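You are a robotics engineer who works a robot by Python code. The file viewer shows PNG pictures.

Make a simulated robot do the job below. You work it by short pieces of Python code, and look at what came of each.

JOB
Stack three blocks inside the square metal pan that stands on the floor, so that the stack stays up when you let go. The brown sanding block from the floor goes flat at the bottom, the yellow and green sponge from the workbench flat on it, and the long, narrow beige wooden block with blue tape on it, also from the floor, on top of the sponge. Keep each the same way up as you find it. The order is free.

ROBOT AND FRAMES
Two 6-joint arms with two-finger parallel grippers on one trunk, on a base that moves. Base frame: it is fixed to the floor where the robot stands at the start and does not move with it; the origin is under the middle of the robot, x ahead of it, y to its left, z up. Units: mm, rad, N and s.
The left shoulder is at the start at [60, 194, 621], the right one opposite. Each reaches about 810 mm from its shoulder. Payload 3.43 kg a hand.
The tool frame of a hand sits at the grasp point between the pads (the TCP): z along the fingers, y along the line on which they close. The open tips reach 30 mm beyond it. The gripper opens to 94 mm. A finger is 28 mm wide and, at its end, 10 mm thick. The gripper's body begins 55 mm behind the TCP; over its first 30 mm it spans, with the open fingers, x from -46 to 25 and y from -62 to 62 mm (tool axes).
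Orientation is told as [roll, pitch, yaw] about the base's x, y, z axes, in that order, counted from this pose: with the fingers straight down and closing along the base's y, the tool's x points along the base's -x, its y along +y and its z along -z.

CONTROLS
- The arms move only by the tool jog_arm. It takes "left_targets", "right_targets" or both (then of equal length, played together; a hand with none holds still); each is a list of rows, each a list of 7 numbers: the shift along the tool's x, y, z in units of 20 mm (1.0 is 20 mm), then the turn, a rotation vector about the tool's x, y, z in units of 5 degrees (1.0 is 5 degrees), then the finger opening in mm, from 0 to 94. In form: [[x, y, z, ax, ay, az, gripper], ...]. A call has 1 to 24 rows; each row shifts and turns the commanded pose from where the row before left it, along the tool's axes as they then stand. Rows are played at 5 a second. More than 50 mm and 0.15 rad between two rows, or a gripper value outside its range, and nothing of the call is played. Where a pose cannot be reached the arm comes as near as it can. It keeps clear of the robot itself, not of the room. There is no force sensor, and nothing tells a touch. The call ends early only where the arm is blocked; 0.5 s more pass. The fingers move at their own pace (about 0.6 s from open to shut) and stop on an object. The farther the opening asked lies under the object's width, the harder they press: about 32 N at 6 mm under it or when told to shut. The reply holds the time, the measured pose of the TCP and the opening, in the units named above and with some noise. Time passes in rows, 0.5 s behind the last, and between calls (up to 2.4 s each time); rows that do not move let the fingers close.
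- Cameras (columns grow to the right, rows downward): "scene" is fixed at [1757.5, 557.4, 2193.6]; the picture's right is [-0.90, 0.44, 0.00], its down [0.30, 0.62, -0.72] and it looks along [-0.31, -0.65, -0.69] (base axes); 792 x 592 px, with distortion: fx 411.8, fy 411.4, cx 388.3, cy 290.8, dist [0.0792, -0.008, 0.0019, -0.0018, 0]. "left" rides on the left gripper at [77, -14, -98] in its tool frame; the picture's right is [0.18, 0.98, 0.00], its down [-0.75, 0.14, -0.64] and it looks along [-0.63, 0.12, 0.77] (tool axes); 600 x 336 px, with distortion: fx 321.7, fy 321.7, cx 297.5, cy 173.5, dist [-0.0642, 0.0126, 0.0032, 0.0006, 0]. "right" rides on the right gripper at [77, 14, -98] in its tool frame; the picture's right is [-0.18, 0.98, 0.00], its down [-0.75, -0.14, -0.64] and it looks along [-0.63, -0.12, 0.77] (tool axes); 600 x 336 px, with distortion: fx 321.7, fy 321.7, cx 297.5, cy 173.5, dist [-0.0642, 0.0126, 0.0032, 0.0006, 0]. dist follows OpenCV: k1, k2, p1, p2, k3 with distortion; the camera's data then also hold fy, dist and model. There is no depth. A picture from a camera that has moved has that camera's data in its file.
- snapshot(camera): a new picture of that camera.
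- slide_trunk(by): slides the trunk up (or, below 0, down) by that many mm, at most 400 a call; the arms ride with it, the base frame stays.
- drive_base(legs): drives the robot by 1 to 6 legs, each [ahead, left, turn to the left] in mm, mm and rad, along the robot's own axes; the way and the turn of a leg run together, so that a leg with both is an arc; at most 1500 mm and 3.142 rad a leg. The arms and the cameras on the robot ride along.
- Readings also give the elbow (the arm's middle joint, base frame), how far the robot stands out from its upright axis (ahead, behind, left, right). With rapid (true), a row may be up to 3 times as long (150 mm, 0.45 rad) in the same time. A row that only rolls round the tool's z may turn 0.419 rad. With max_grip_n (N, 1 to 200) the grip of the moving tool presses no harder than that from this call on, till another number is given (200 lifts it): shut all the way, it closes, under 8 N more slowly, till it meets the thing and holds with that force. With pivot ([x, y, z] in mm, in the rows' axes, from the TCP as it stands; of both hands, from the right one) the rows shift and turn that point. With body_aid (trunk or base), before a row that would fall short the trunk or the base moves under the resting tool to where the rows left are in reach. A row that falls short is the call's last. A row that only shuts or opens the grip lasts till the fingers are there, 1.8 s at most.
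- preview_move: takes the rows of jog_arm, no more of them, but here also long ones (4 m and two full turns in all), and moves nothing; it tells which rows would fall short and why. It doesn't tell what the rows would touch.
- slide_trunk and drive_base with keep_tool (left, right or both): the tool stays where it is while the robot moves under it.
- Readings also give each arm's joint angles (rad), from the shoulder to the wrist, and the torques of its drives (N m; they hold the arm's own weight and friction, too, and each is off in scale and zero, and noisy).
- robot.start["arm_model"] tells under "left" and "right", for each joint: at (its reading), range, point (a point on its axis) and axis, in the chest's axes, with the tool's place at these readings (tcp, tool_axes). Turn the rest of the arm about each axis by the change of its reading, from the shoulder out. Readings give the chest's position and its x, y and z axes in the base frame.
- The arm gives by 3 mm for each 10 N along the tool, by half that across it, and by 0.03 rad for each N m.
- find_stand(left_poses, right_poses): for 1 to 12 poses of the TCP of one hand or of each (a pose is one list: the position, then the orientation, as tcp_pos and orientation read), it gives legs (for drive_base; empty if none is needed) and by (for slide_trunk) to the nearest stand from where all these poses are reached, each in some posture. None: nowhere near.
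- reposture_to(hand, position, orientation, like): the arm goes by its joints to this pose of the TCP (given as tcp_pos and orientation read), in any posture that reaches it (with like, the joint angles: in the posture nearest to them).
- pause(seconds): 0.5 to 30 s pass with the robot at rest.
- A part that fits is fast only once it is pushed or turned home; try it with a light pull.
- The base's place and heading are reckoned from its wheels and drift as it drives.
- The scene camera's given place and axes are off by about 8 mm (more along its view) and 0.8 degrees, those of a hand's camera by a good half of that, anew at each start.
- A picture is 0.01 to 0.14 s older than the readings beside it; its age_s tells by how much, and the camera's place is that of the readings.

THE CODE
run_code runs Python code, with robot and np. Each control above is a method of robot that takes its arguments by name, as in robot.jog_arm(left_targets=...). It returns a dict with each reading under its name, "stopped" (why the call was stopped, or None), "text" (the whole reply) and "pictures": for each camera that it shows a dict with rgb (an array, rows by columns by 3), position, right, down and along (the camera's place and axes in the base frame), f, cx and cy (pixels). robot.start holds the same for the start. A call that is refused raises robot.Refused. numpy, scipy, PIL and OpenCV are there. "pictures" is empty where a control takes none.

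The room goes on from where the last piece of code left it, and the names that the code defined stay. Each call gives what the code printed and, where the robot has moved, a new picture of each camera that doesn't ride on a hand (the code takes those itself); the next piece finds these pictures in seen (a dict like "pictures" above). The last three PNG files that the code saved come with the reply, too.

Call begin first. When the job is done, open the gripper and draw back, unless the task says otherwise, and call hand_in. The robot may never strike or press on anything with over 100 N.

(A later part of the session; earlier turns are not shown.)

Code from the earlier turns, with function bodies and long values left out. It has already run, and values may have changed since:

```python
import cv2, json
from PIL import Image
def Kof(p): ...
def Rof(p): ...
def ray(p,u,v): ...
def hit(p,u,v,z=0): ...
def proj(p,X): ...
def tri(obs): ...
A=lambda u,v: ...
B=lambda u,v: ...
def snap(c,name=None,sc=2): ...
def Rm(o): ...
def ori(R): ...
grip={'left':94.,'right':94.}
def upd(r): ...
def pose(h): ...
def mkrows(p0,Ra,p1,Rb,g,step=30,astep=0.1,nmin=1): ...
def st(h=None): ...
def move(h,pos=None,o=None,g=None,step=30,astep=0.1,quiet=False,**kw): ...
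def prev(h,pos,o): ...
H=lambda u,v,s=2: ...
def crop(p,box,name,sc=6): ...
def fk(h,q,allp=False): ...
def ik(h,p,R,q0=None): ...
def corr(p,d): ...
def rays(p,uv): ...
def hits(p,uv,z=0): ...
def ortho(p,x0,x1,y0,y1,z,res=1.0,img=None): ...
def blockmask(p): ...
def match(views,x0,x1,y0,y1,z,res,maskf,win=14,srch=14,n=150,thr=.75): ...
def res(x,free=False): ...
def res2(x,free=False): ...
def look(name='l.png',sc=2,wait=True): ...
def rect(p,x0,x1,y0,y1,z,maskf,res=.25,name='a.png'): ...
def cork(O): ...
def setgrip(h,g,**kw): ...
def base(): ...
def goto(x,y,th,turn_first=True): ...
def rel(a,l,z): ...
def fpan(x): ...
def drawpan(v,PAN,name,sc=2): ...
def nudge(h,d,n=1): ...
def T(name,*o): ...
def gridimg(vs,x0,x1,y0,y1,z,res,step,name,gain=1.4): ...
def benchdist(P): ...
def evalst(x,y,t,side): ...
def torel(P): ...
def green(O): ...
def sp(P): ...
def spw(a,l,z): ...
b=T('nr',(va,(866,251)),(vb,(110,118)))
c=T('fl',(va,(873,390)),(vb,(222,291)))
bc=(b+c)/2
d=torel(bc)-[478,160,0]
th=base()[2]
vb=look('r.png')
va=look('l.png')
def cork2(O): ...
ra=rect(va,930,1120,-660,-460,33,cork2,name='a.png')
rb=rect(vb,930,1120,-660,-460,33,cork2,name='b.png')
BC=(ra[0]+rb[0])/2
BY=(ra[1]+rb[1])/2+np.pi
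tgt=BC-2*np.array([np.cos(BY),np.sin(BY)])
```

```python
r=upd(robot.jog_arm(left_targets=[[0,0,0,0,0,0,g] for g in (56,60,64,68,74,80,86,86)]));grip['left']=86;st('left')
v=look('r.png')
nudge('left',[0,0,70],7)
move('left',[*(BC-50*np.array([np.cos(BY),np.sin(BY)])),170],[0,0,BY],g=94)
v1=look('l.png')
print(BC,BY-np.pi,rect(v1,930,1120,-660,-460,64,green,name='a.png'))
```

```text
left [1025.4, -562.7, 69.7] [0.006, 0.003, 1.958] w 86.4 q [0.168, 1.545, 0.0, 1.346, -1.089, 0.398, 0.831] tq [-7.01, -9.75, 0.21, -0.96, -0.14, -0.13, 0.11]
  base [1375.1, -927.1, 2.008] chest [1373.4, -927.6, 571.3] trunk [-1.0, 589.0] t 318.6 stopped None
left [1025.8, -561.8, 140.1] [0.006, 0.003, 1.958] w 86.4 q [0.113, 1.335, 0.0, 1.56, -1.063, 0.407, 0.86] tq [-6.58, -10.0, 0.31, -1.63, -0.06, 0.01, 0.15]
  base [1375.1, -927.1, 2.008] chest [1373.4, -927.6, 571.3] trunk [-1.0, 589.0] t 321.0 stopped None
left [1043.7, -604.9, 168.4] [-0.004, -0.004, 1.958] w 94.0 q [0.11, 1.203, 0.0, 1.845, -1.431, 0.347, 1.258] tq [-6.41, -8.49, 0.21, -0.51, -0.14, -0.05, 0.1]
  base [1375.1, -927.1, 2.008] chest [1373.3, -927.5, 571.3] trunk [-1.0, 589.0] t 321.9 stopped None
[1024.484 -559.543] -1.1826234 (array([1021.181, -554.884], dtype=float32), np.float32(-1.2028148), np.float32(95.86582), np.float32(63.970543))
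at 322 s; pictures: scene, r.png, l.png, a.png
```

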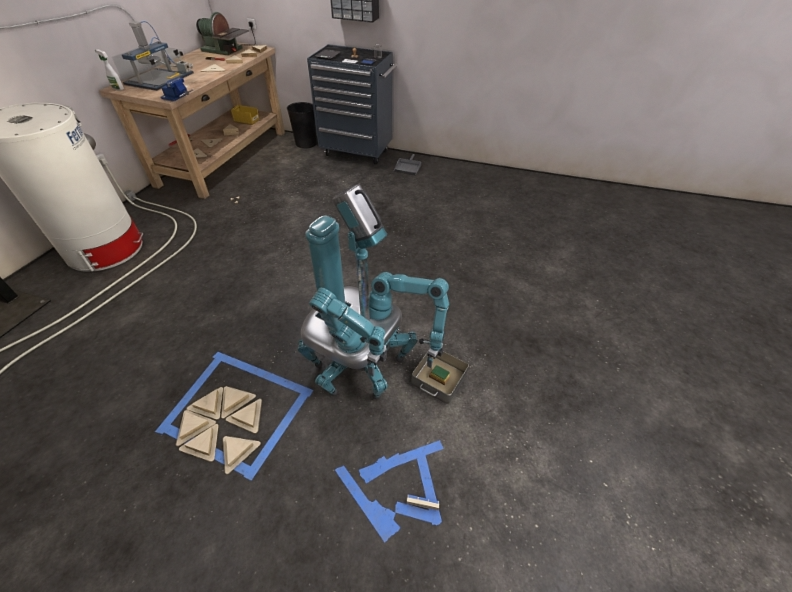

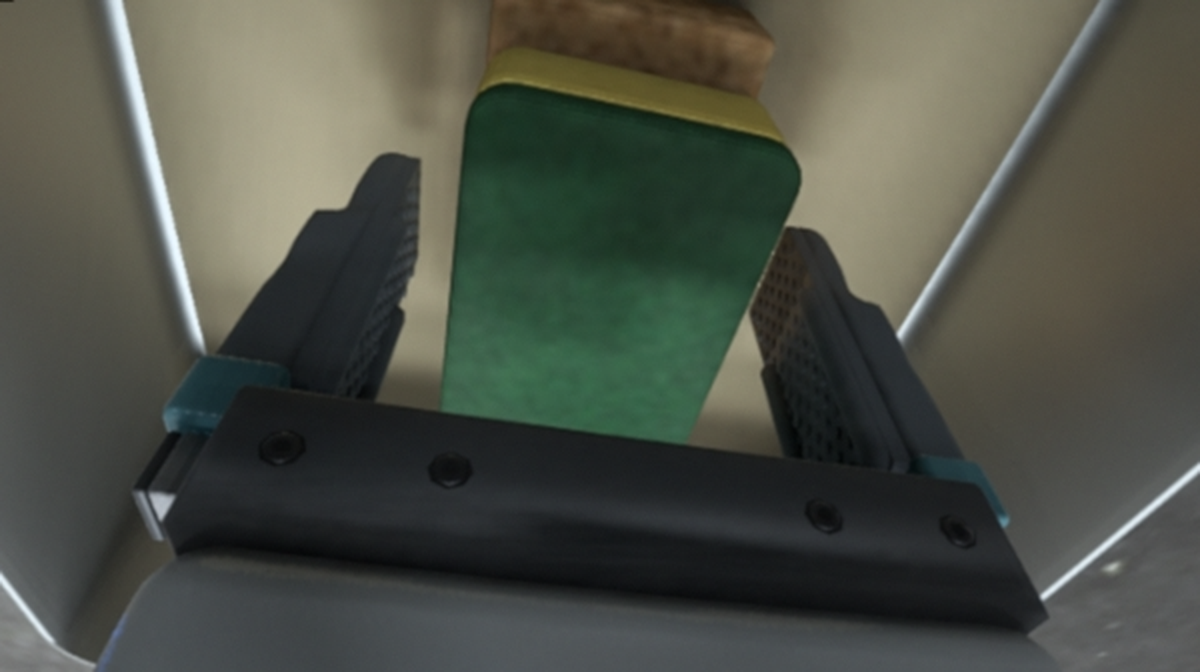

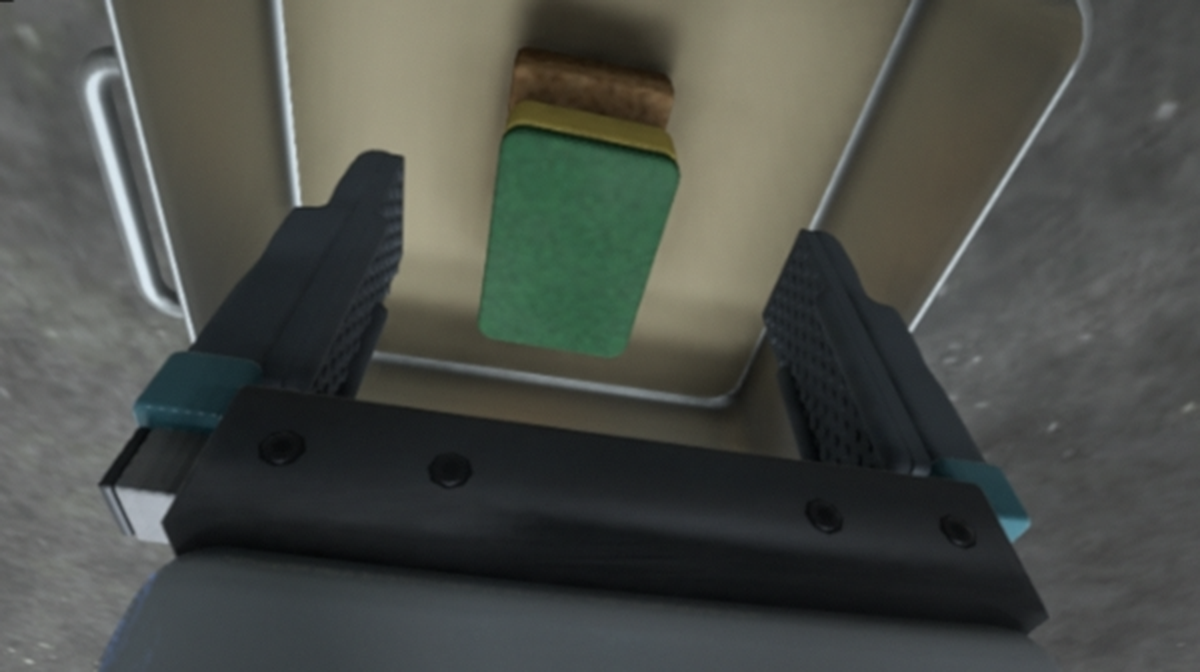

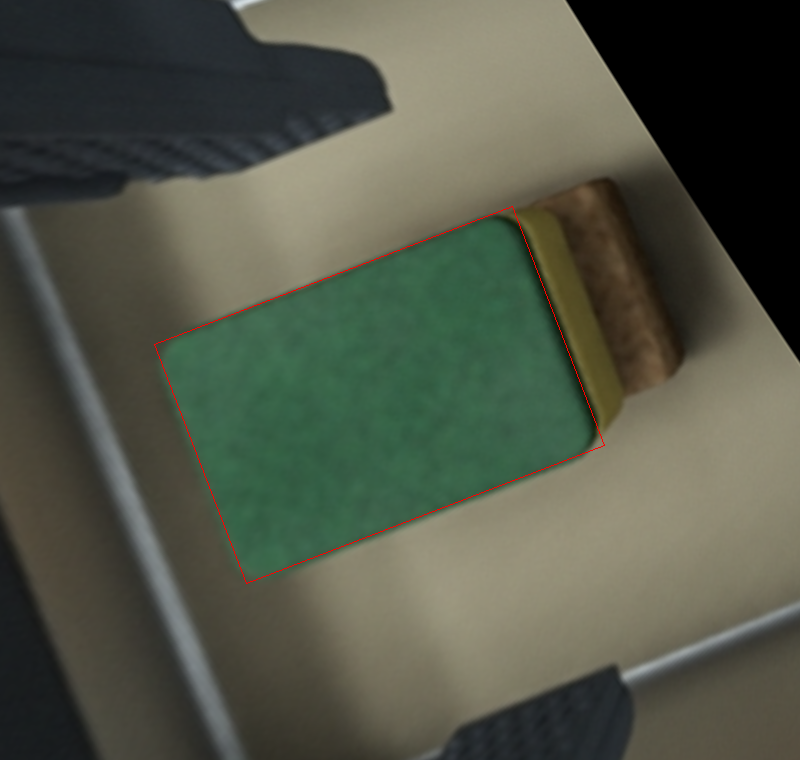

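```python
th=base()[2]
move('left',rel(420,60,190),[0.15,0,th]); v2=look('l.png')
move('left',rel(410,260,190),[-0.15,0,th]); v3=look('r.png')
for z in(64,66,68):
    print(z,[rect(v,930,1120,-660,-460,z,green,name='a.png') for v in(v1,v2,v3)])
move('left',rel(400,180,300),[0,0,th])
goto(1560,-920,2.0,turn_first=False)
goto(1660,-640,1.55)
th=base()[2]
move('left',rel(480,100,250),[0,0,th+0.1]); k1=look('a.png')
```

```text
left [1141.8, -571.3, 190.5] [0.153, -0.006, 2.01] w 94.0 q [-0.257, 1.292, 0.0, 1.78, -1.203, 0.522, 1.449] tq [-6.54, -8.54, 0.61, -0.89, -0.07, -0.07, 0.08]
  base [1375.0, -927.1, 2.008] chest [1373.3, -927.6, 571.3] trunk [-1.0, 589.0] t 323.7 stopped None
left [964.3, -667.4, 192.6] [-0.144, -0.001, 2.01] w 94.0 q [0.415, 1.021, 0.0, 1.929, -1.052, 0.215, 0.627] tq [-6.41, -8.47, 0.1, -0.46, -0.17, -0.16, 0.14]
  base [1375.1, -927.1, 2.008] chest [1373.4, -927.6, 571.3] trunk [-1.0, 589.0] t 326.1 stopped None
64 [(array([1021.181, -554.884], dtype=float32), np.float32(-1.2028148), np.float32(95.86582), np.float32(63.970543)), (array([1022.316, -555.617], dtype=float32), np.float32(-1.2008903), np.float32(94.92962), np.float32(64.94186)), (array([1021.32 , -556.877], dtype=float32), np.float32(-1.1945914), np.float32(95.54114), np.float32(63.770775))]
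66 [(array([1021.773, -555.973], dtype=float32), np.float32(-1.2028158), np.float32(94.98616), np.float32(63.324097)), (array([1023.865, -556.232], dtype=float32), np.float32(-1.2030077), np.float32(93.98236), np.float32(64.36419)), (array([1021.12 , -558.336], dtype=float32), np.float32(-1.1953334), np.float32(94.802864), np.float32(63.201958))]
68 [(array([1022.388, -557.068], dtype=float32), np.float32(-1.2022957), np.float32(94.131996), np.float32(62.67768)), (array([1025.557, -556.881], dtype=float32), np.float32(-1.2004184), np.float32(93.28351), np.float32(63.661587)), (array([1020.958, -559.924], dtype=float32), np.float32(-1.1960742), np.float32(93.89517), np.float32(62.60881))]
left [1043.9, -641.0, 298.2] [-0.006, 0.006, 2.011] w 94.0 q [0.031, 0.784, 0.0, 2.164, -1.094, 0.391, 1.037] tq [-5.52, -7.57, 0.3, -1.3, -0.13, -0.23, 0.13]
  base [1375.1, -927.1, 2.008] chest [1373.3, -927.6, 571.3] trunk [-1.0, 589.0] t 328.1 stopped None
left [1234.6, -631.4, 298.1] [0.0, 0.003, 2.001] w 94.0 q [0.031, 0.787, 0.0, 2.164, -1.108, 0.394, 1.052] tq [-5.59, -7.92, 0.16, -0.79, -0.17, -0.11, 0.13]
  base [1560.6, -919.4, 1.994] chest [1561.9, -919.8, 571.4] trunk [-1.0, 589.0] t 331.6 stopped None
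left [1494.7, -241.4, 297.8] [-0.001, 0.006, 1.55] w 94.0 q [0.031, 0.787, 0.0, 2.166, -1.11, 0.393, 1.054] tq [-5.63, -7.62, -0.03, -1.01, -0.12, -0.07, 0.05]
  base [1664.4, -644.2, 1.544] chest [1665.4, -642.1, 571.6] trunk [-1.0, 589.0] t 338.5 stopped None
left [1576.5, -161.8, 249.4] [0.001, 0.0, 1.643] w 94.0 q [-0.113, 1.098, 0.0, 1.723, -0.798, 0.497, 0.955] tq [-6.39, -9.86, 0.38, -1.29, -0.21, -0.21, 0.08]
  base [1664.3, -644.4, 1.544] chest [1665.3, -642.5, 571.6] trunk [-1.0, 589.0] t 340.1 stopped None
at 341 s; pictures: scene, l.png, r.png, a.png
```

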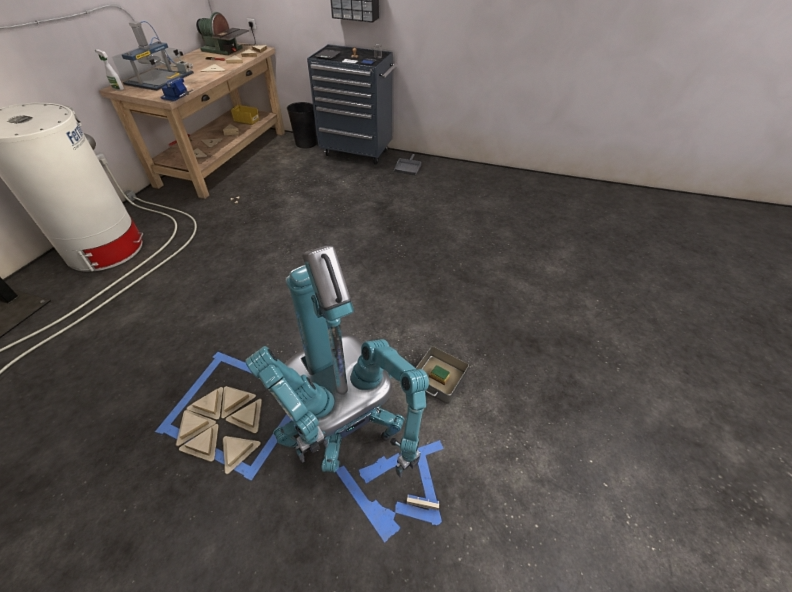

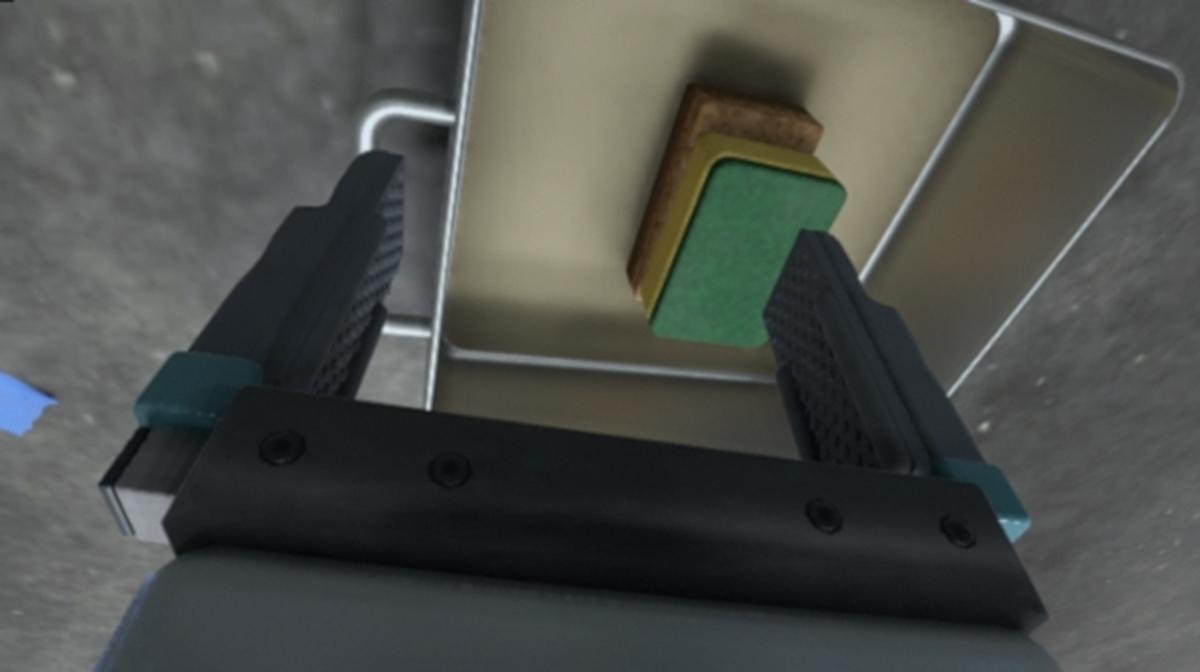

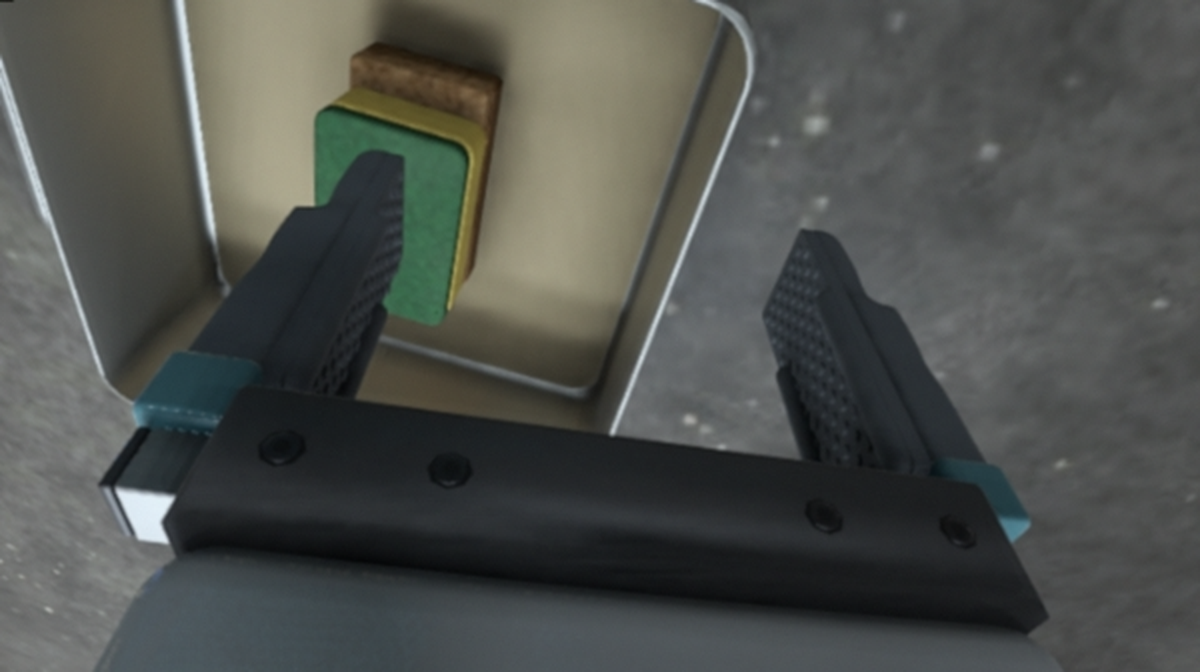

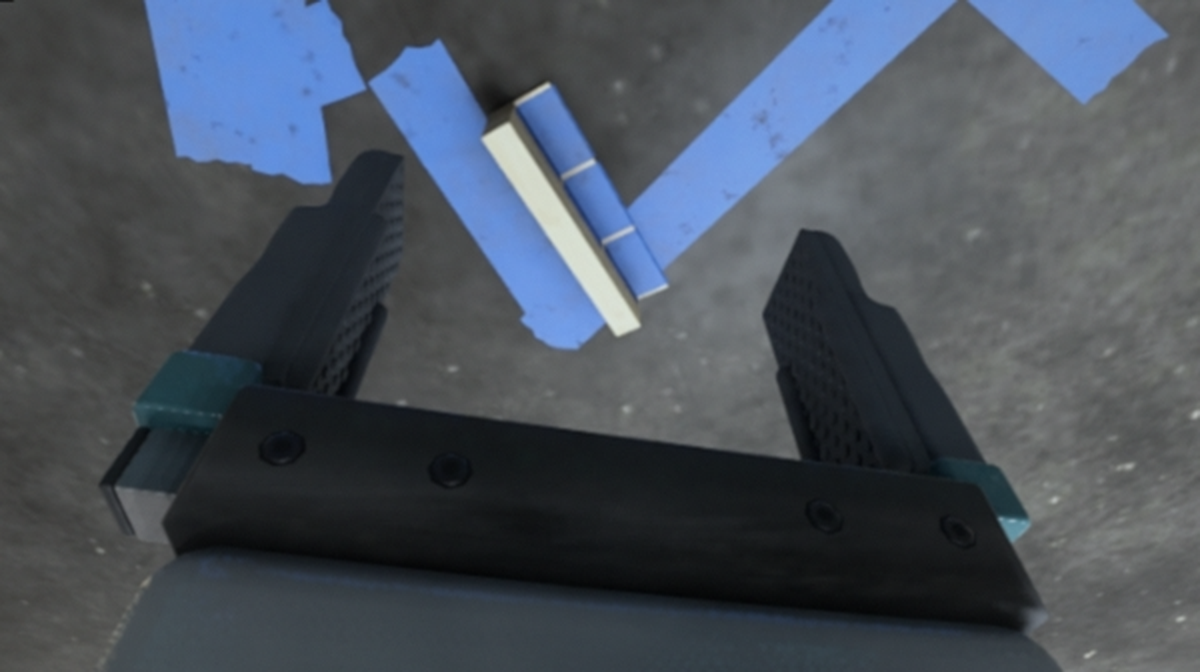

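```python
a=hit(k1,*H(493,130),25);b=hit(k1,*H(630,332),25);print(a,b,torel((a+b)/2),np.arctan2(*(b-a)[1::-1]))
WC=(a+b)/2;WY=np.arctan2(*(b-a)[1::-1])
d=torel(WC)-[465,140,0]
upd(robot.drive_base(legs=[[float(d[0]),float(d[1]),0]]));st('left')
def ww(a,l,z): return np.array([*(WC[:2]+a*np.array([np.cos(WY),np.sin(WY)])+l*np.array([-np.sin(WY),np.cos(WY)])),z])
move('left',ww(-45,0,150),[0,0,WY]);k2=look('l.png')
move('left',ww(0,60,110),[0,0,WY-1.4]);k3=look('r.png')
move('left',ww(-50,0,100),[0,-0.3,WY]);k4=look('a.png')
```

```text
[1614.426  -99.081   25.   ] [1502.722   14.619   25.   ] [599.12  121.822  25.   ] 2.3473390135738788
left [1597.8, -25.5, 250.3] [0.001, -0.001, 1.645] w 94.0 q [-0.112, 1.096, 0.0, 1.724, -0.799, 0.496, 0.953] tq [-6.55, -9.36, -0.38, -1.49, -0.14, -0.17, 0.17]
  base [1685.2, -505.0, 1.544] chest [1685.5, -508.0, 571.5] trunk [-1.0, 589.0] t 343.6 stopped None
left [1590.9, -74.2, 149.7] [0.003, 0.002, 2.346] w 94.0 q [-0.019, 1.321, 0.0, 1.758, -1.368, 0.358, 2.182] tq [-6.1, -9.05, 0.04, -0.55, -0.13, -0.06, 0.07]
  base [1685.2, -505.0, 1.544] chest [1685.6, -508.1, 571.5] trunk [-1.0, 589.0] t 345.6 stopped None
left [1544.6, -79.1, 126.0] [0.002, -0.005, 1.502] w 94.0 q [0.119, 1.339, 0.0, 1.763, -1.599, 0.349, 1.433] tq [-6.84, -8.84, -0.04, 0.18, -0.21, -0.04, 0.17]
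  base [1685.2, -505.0, 1.544] chest [1685.6, -508.0, 571.5] trunk [-1.0, 589.0] t 348.1 stopped None
left [1592.3, -80.2, 100.7] [-0.001, -0.295, 2.346] w 94.0 q [-0.093, 1.524, 0.0, 1.724, -1.993, 0.634, 2.882] tq [-5.76, -8.51, 0.44, 0.33, -0.34, 0.21, 0.1]
  base [1685.2, -505.0, 1.544] chest [1685.5, -508.0, 571.5] trunk [-1.0, 589.0] t 350.8 stopped None
at 351 s; pictures: scene, l.png, r.png, a.png
```

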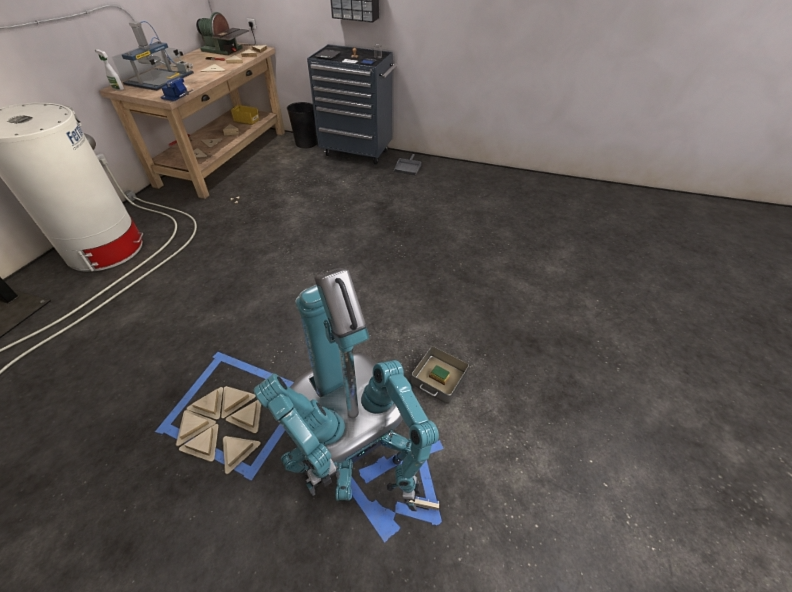

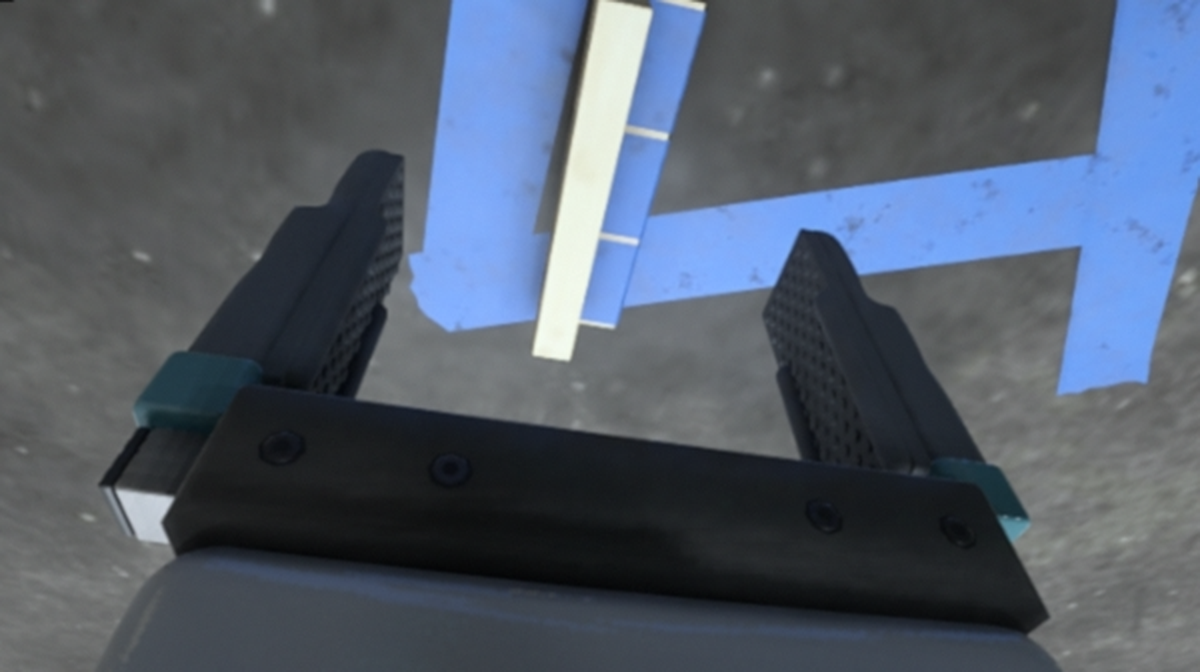

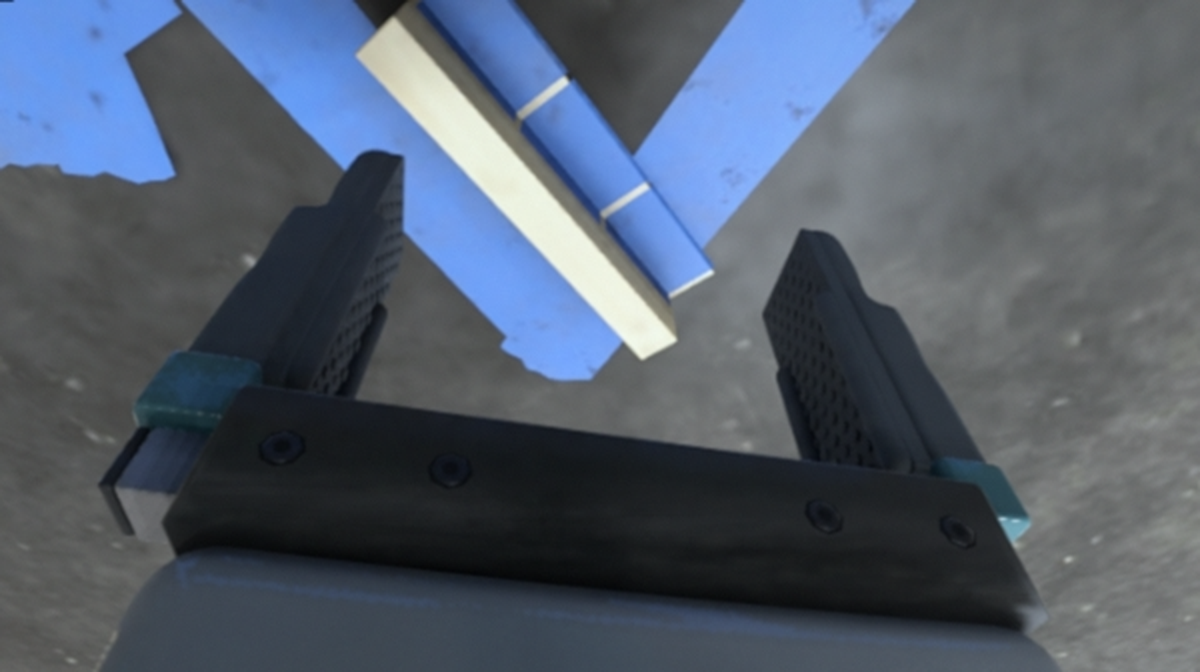

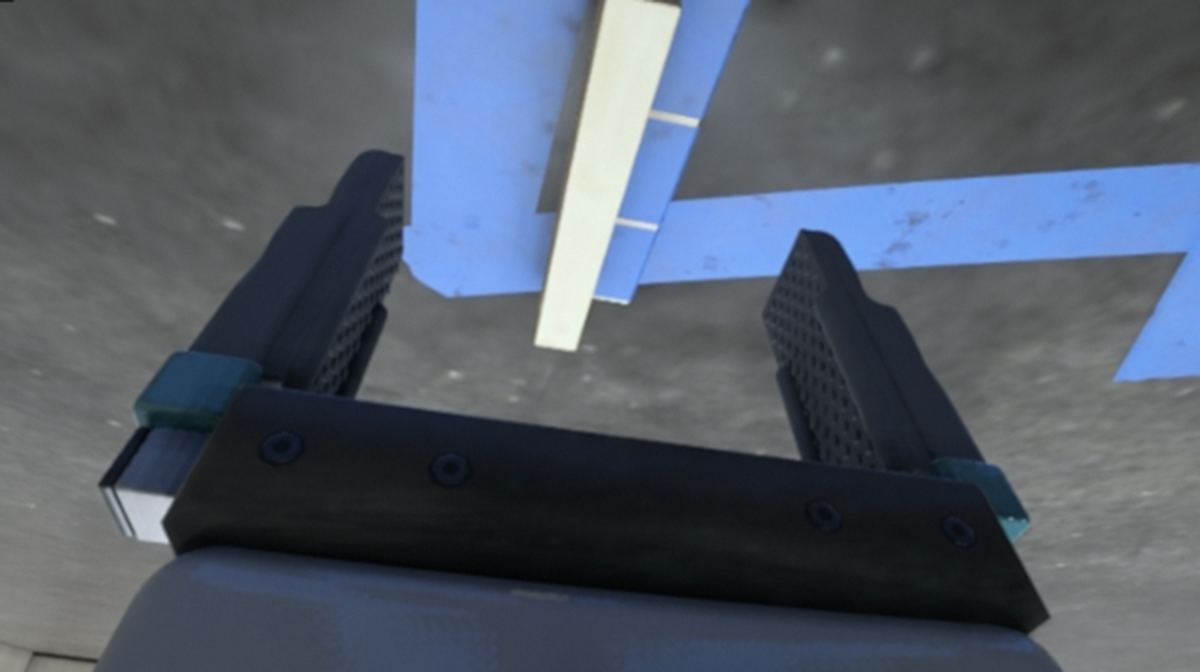

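```python
def wl(P): d=P[:2]-WC[:2];return np.array([d@[np.cos(WY),np.sin(WY)],d@[-np.sin(WY),np.cos(WY)],P[2]]).round(1)
def TW(n,*o):
    X,e=tri([(v,*H(*q)) for v,q in o]);print(n,wl(X),np.abs(e).max());return X
TW('bar far R',(k2,(532,355)),(k3,(641,359)),(k4,(535,346)))
TW('bar far L',(k2,(571,361)),(k3,(676,339)),(k4,(576,351)))
TW('ledge far L',(k2,(614,328)),(k3,(714,272)),(k4,(628,304)))
TW('ledge s1',(k2,(668,137)),(k3,(569,80)),(k4,(698,123)))
TW('ledge s2',(k2,(638,242)),(k3,(648,185)),(k4,(657,228)))
TW('bar near L',(k2,(652,9)),(k3,(395,18)),(k4,(680,6)))
move('left',ww(-125,0,130),[0,0,WY]);k5=look('l.png')
move('left',ww(-90,-50,130),[0,0,WY+0.3]);k6=look('r.png')
```

```text
bar far R [68.8 -5.3 35.5] 1.0
bar far L [68.6 12.3 35.6] 1.5
ledge far L [69.7 33.9  5.5] 0.9
ledge s1 [-30.7  34.8   4.9] 1.2
ledge s2 [19.2 34.1  5.5] 1.0
bar near L [-82.4  12.9  34.5] 1.5
left [1648.2, -130.3, 130.8] [-0.001, 0.0, 2.351] w 94.0 q [-0.18, 1.426, 0.0, 1.836, -1.726, 0.349, 2.733] tq [-5.75, -8.98, 0.56, 0.44, -0.26, -0.2, 0.15]
  base [1685.2, -505.0, 1.544] chest [1685.5, -508.0, 571.5] trunk [-1.0, 589.0] t 352.4 stopped None
left [1657.3, -70.8, 130.2] [0.006, -0.001, 2.647] w 94.0 q [-0.169, 1.459, 0.0, 1.59, -1.157, 0.379, 2.417] tq [-5.79, -9.3, -0.17, -1.07, -0.08, -0.08, 0.11]
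  base [1685.2, -505.1, 1.544] chest [1685.5, -508.1, 571.5] trunk [-1.0, 589.0] t 354.0 stopped None
at 355 s; pictures: scene, l.png, r.png
```

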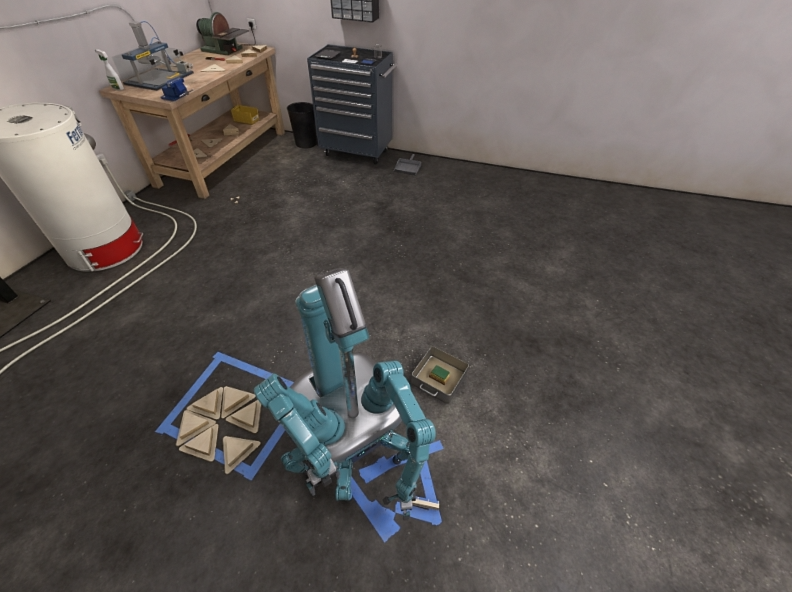

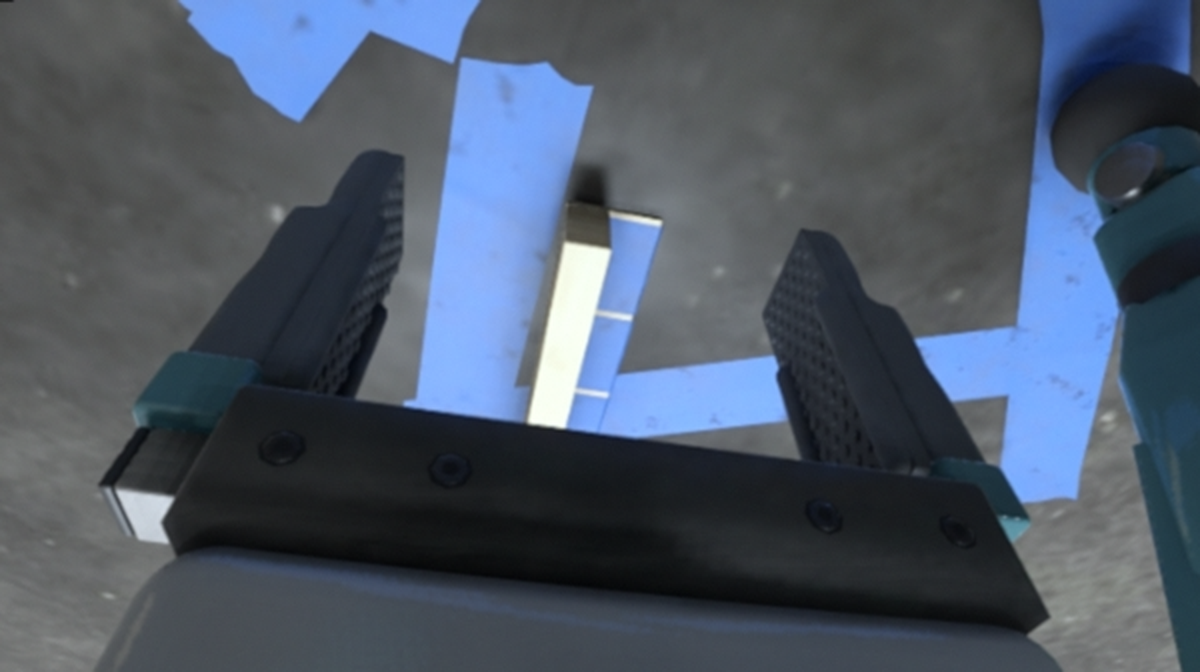

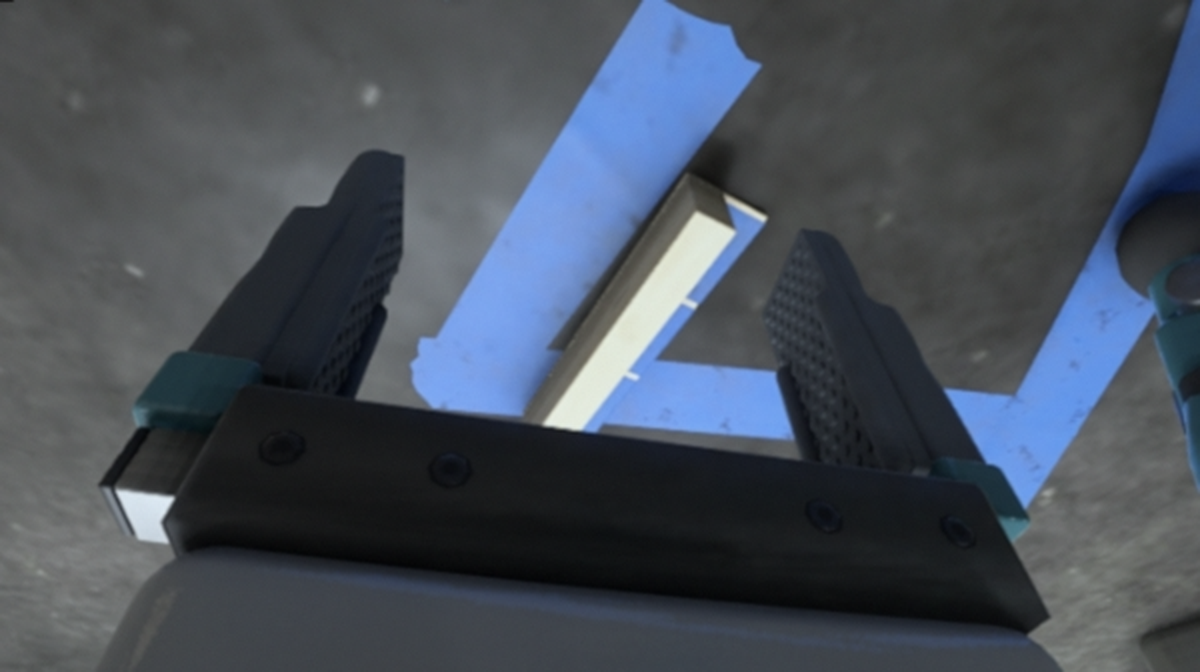

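```python
nR=TW('bar near R',(k5,(564,240)),(k6,(695,209)),(k3,(357,55)))
nL=TW('bar near L',(k5,(610,249)),(k6,(736,232)),(k3,(395,18)),(k2,(652,9)))
fR=TW('bar far R',(k2,(532,355)),(k3,(641,359)),(k4,(535,346)))
fL=TW('bar far L',(k2,(571,361)),(k3,(676,339)),(k4,(576,351)))
TW('ledge near',(k5,(662,224)),(k6,(767,218)),(k2,(705,8)))
TW('near R bottom',(k5,(569,202)),(k6,(687,173)))
WC=(nR+nL+fR+fL)/4;d=(fR+fL-nR-nL);WY=np.arctan2(d[1],d[0]);print(WC,WY,np.linalg.norm(d)/2)
move('left',ww(-30,0,110),[0,0,WY],g=60)
move('left',ww(0,0,80),[0,0,WY],step=12)
k7=look('l.png')
def beige(O):
    h=cv2.cvtColor(O,cv2.COLOR_RGB2HSV);return (h[...,0]<45)&(h[...,0]>15)&(h[...,2]>170)
def overlay(v,P,name,sc=2):
    im=cv2.resize(v['rgb'],None,fx=sc,fy=sc,interpolation=cv2.INTER_CUBIC)
    for u in proj(v,P): cv2.circle(im,tuple(int(k) for k in (u+.5)*sc),2,(255,0,0),-1)
    Image.fromarray(im).save(name)
overlay(k7,[ww(a,l,35) for a in np.linspace(-75.5,75.5,15) for l in(-9,9)],'l.png')
```

```text
bar near R [-82.1  -5.3  32.9] 0.8
bar near L [-82.1  12.6  34.4] 2.1
bar far R [68.8 -5.3 35.5] 1.0
bar far L [68.6 12.3 35.6] 1.5
ledge near [-80.4  35.6   3.5] 1.5
near R bottom [-82.4  -4.8   3.9] 0.4
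[1560.727  -49.514   34.59 ] 2.3461637117692558 150.81665215353706
left [1580.1, -72.6, 108.9] [0.0, 0.004, 2.343] w 76.0 q [0.044, 1.429, 0.0, 1.653, -1.442, 0.349, 2.19] tq [-5.81, -8.35, -0.08, -0.19, -0.14, -0.27, 0.09]
  base [1685.3, -505.0, 1.544] chest [1685.6, -508.1, 571.5] trunk [-1.0, 589.0] t 355.8 stopped None
left [1560.1, -50.3, 79.0] [0.001, 0.003, 2.345] w 61.0 q [0.113, 1.515, 0.0, 1.475, -1.269, 0.365, 1.93] tq [-7.0, -9.55, 0.09, -0.36, -0.2, -0.12, 0.18]
  base [1685.2, -505.0, 1.544] chest [1685.5, -508.0, 571.5] trunk [-1.0, 589.0] t 357.1 stopped None
at 358 s; pictures: scene, l.png
```

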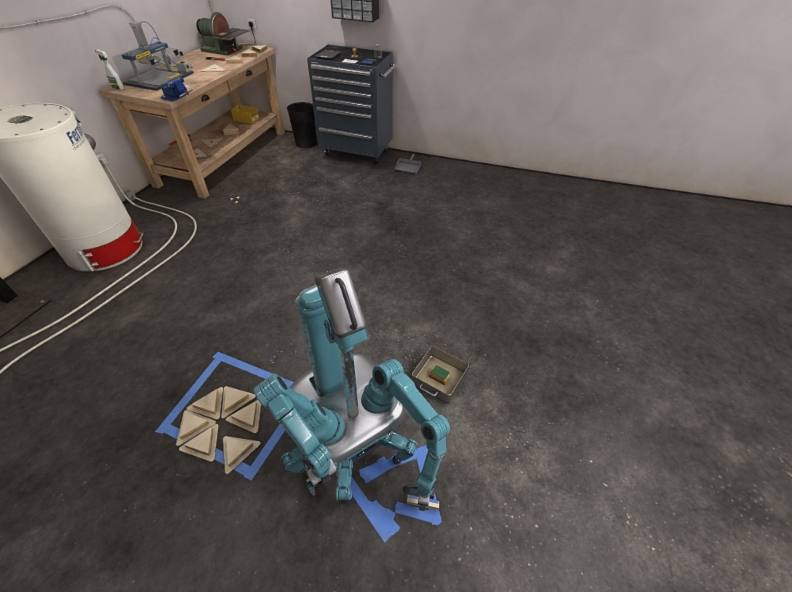

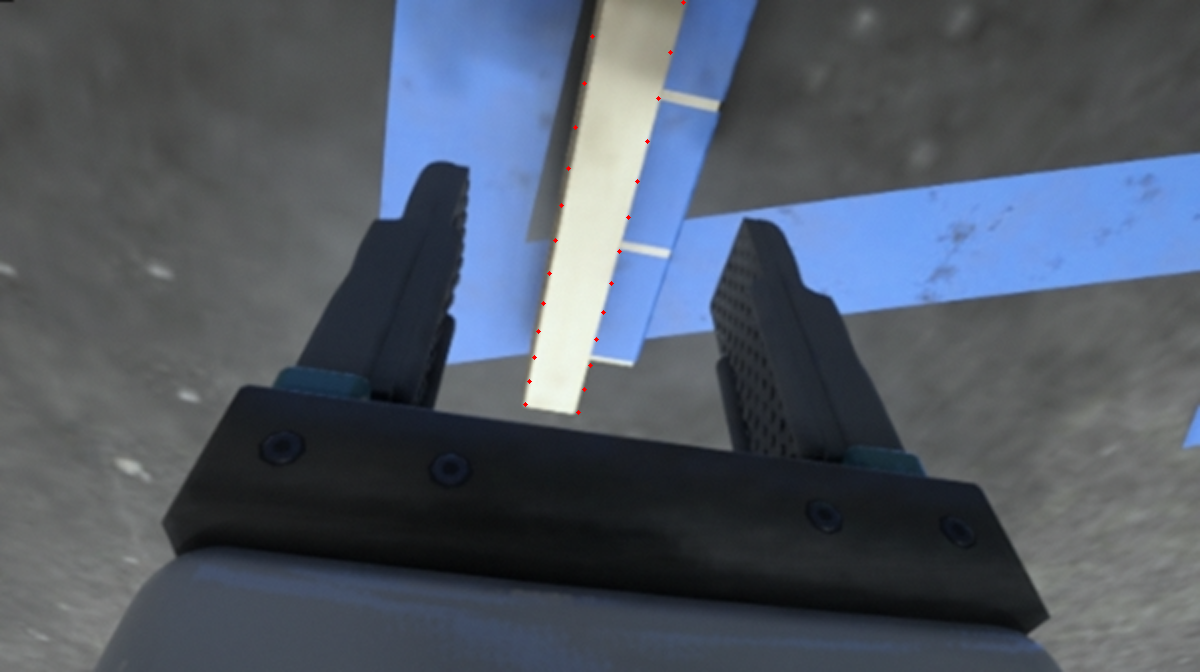

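```python
move('left',ww(0,0,43),[0,0,WY],step=7,g=44)
v=look('r.png')
setgrip('left',0,max_grip_n=20)
upd(robot.pause(seconds=0.5));st('left')
g_w=pose('left');kg=look('a.png')
move('left',ww(0,0,75),[0,0,WY],step=7)
move('left',ww(0,0,200),[0,0,WY],step=20)
kl=look('l.png')
```

```text
left [1562.2, -49.3, 43.1] [-0.002, -0.002, 2.349] w 45.5 q [0.14, 1.623, 0.0, 1.349, -1.267, 0.365, 1.902] tq [-6.31, -8.93, 0.03, -0.55, -0.18, -0.21, 0.16]
  base [1685.2, -505.0, 1.544] chest [1685.5, -508.0, 571.5] trunk [-1.0, 589.0] t 359.6 stopped None
left [1562.2, -49.3, 43.1] [-0.002, -0.002, 2.349] w 17.2 q [0.14, 1.623, 0.0, 1.349, -1.269, 0.365, 1.904] tq [-6.79, -9.06, -0.11, -0.61, -0.2, -0.09, 0.09]
  base [1685.2, -505.0, 1.544] chest [1685.5, -508.0, 571.5] trunk [-1.0, 589.0] t 362.4 stopped None
left [1562.2, -49.3, 43.1] [-0.002, -0.002, 2.349] w 17.2 q [0.14, 1.623, 0.0, 1.349, -1.269, 0.365, 1.904] tq [-6.13, -9.42, 0.25, -0.69, -0.06, -0.12, 0.04]
  base [1685.2, -505.0, 1.544] chest [1685.5, -508.0, 571.5] trunk [-1.0, 589.0] t 362.9 stopped None
left [1560.4, -48.2, 75.6] [-0.002, -0.004, 2.349] w 17.2 q [0.115, 1.524, 0.0, 1.466, -1.295, 0.363, 1.957] tq [-6.46, -9.13, -0.22, -0.67, -0.12, -0.12, 0.06]
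  base [1685.2, -505.0, 1.544] chest [1685.6, -508.0, 571.5] trunk [-1.0, 589.0] t 364.8 stopped None
left [1560.7, -49.6, 199.4] [0.005, 0.006, 2.338] w 17.2 q [0.01, 1.166, 0.0, 1.784, -1.08, 0.398, 1.834] tq [-6.53, -9.11, 0.02, -1.29, -0.08, -0.02, 0.04]
  base [1685.2, -505.0, 1.544] chest [1685.5, -507.9, 571.5] trunk [-1.0, 589.0] t 366.6 stopped None
at 367 s; pictures: scene, r.png, a.png, l.png
```

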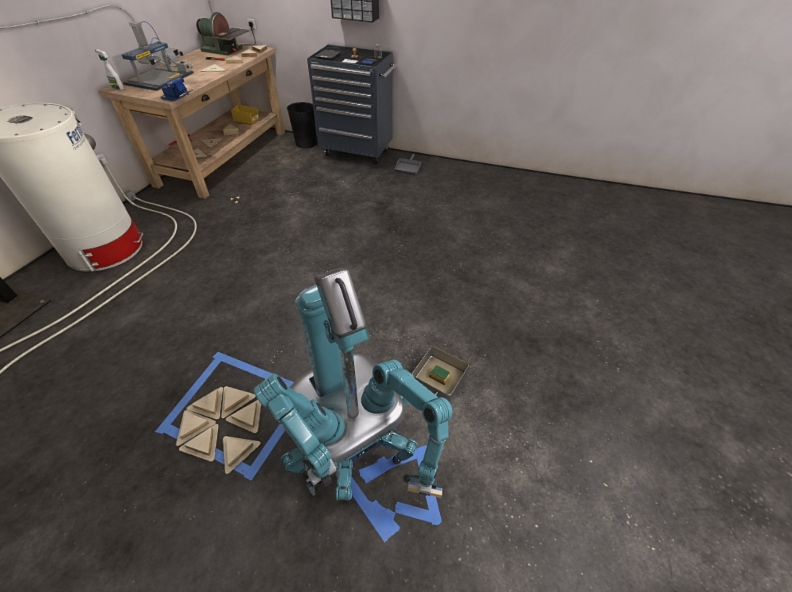

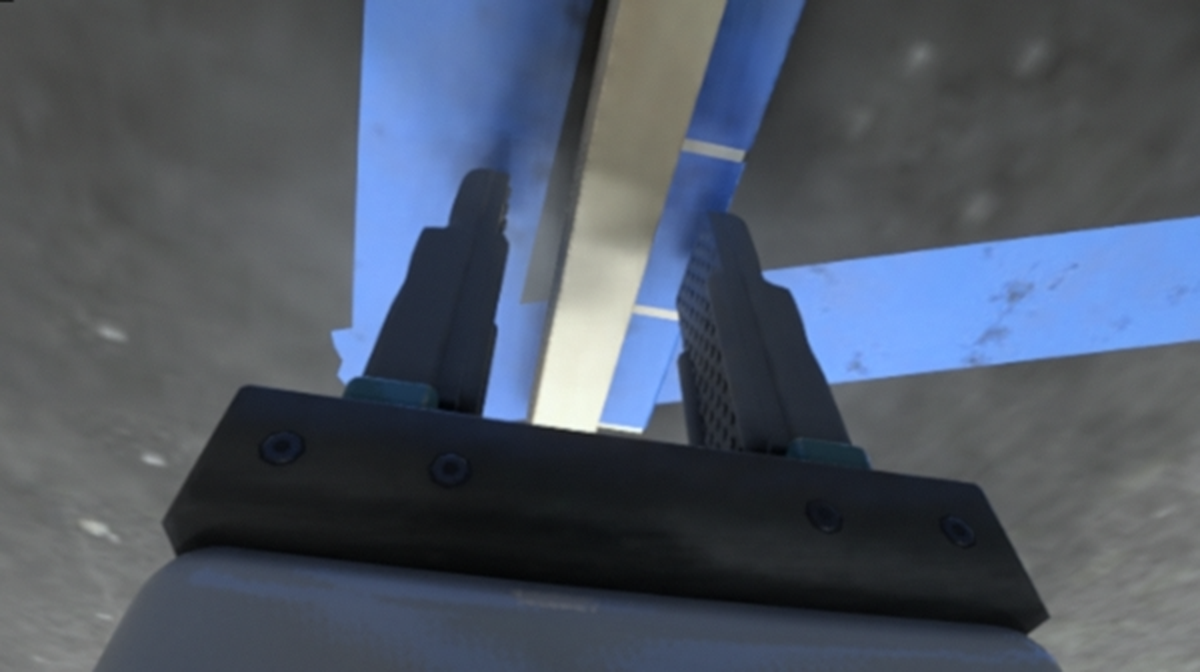

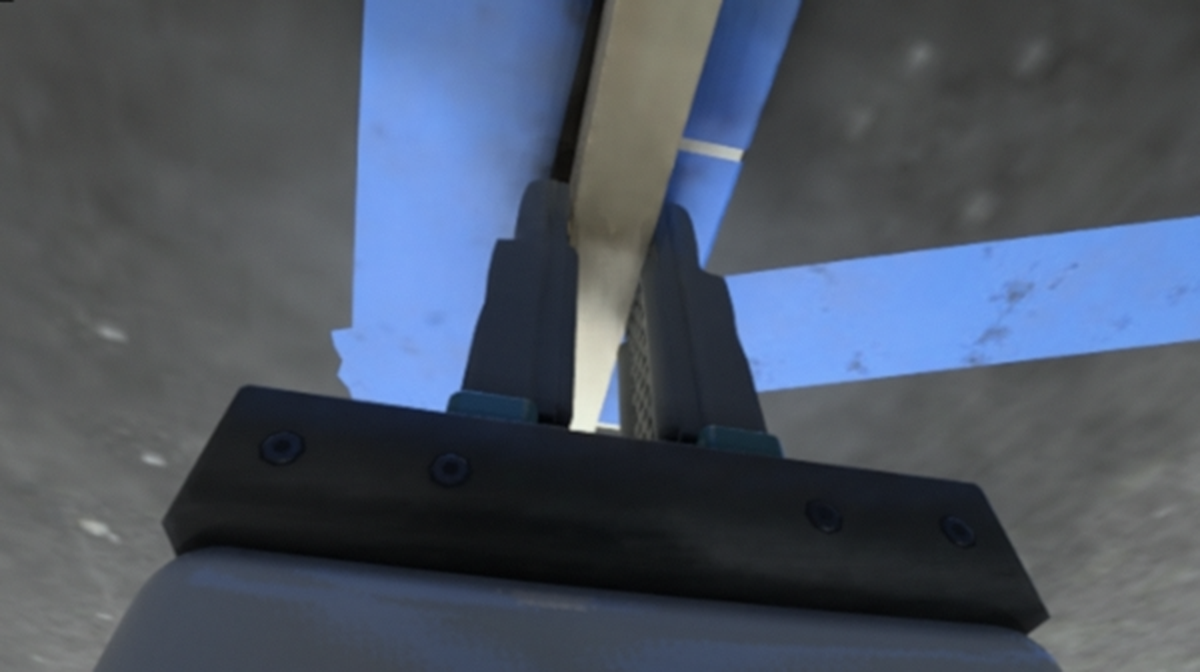

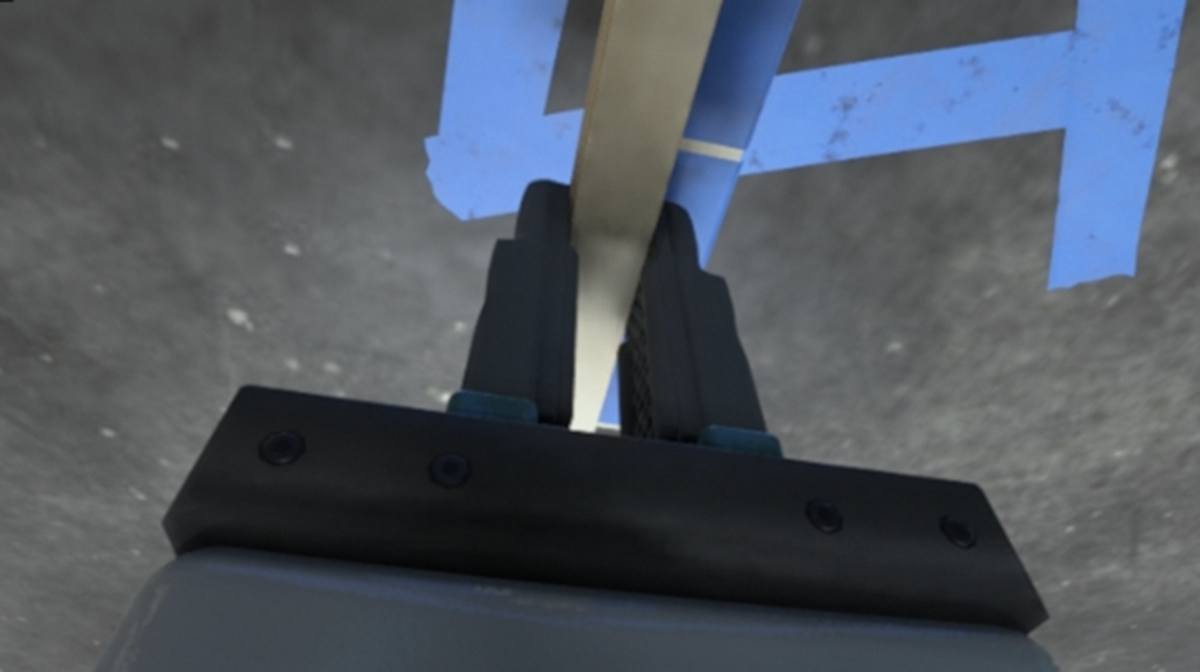

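```python
th=base()[2]
move('left',rel(440,170,260),[0,0,th])
goto(1640,-700,th,turn_first=False)
goto(1540,-940,1.99,turn_first=False)
goto(1410,-1000,1.99)
th=base()[2]
move('left',rel(470,30,230),[0,0,th]); va=look('l.png')
print(rect(va,900,1150,-690,-430,66,green,name='a.png'))
```

```text
left [1527.0, -60.7, 260.3] [-0.001, -0.003, 1.543] w 17.2 q [0.037, 0.949, 0.0, 1.948, -1.018, 0.415, 0.937] tq [-5.68, -8.59, 0.03, -1.33, -0.16, -0.18, 0.19]
  base [1685.2, -505.0, 1.544] chest [1685.5, -508.0, 571.5] trunk [-1.0, 589.0] t 369.2 stopped None
left [1481.6, -254.5, 261.9] [0.0, -0.004, 1.547] w 17.2 q [0.037, 0.948, 0.0, 1.95, -1.021, 0.414, 0.944] tq [-5.79, -8.59, 0.15, -1.36, -0.13, -0.1, 0.12]
  base [1642.3, -700.0, 1.54] chest [1640.4, -701.5, 572.1] trunk [-1.0, 589.0] t 372.8 stopped None
left [1194.8, -610.4, 262.0] [0.0, -0.003, 2.007] w 17.2 q [0.037, 0.949, 0.0, 1.948, -1.019, 0.414, 0.941] tq [-5.88, -8.6, -0.08, -0.87, -0.07, -0.21, 0.12]
  base [1535.0, -937.4, 2.003] chest [1536.2, -940.8, 571.9] trunk [-1.0, 589.0] t 379.4 stopped None
left [1070.7, -672.6, 262.1] [0.001, -0.003, 1.998] w 17.2 q [0.035, 0.949, 0.0, 1.95, -1.021, 0.414, 0.944] tq [-5.95, -8.3, 0.36, -1.17, -0.09, -0.14, 0.01]
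  base [1405.5, -1004.1, 1.994] chest [1407.6, -1005.6, 570.9] trunk [-1.0, 589.0] t 382.1 stopped None
left [1185.0, -587.3, 226.5] [0.001, -0.003, 1.998] w 17.2 q [-0.253, 1.229, 0.0, 1.63, -0.775, 0.497, 0.981] tq [-6.41, -9.72, -0.03, -2.14, -0.12, -0.13, 0.12]
  base [1405.7, -1004.1, 1.994] chest [1407.9, -1005.4, 570.7] trunk [-1.0, 589.0] t 384.2 stopped None
(array([1023.183, -557.639], dtype=float32), np.float32(-1.1983354), np.float32(94.14418), np.float32(64.862495))
at 385 s; pictures: scene, l.png, a.png
```

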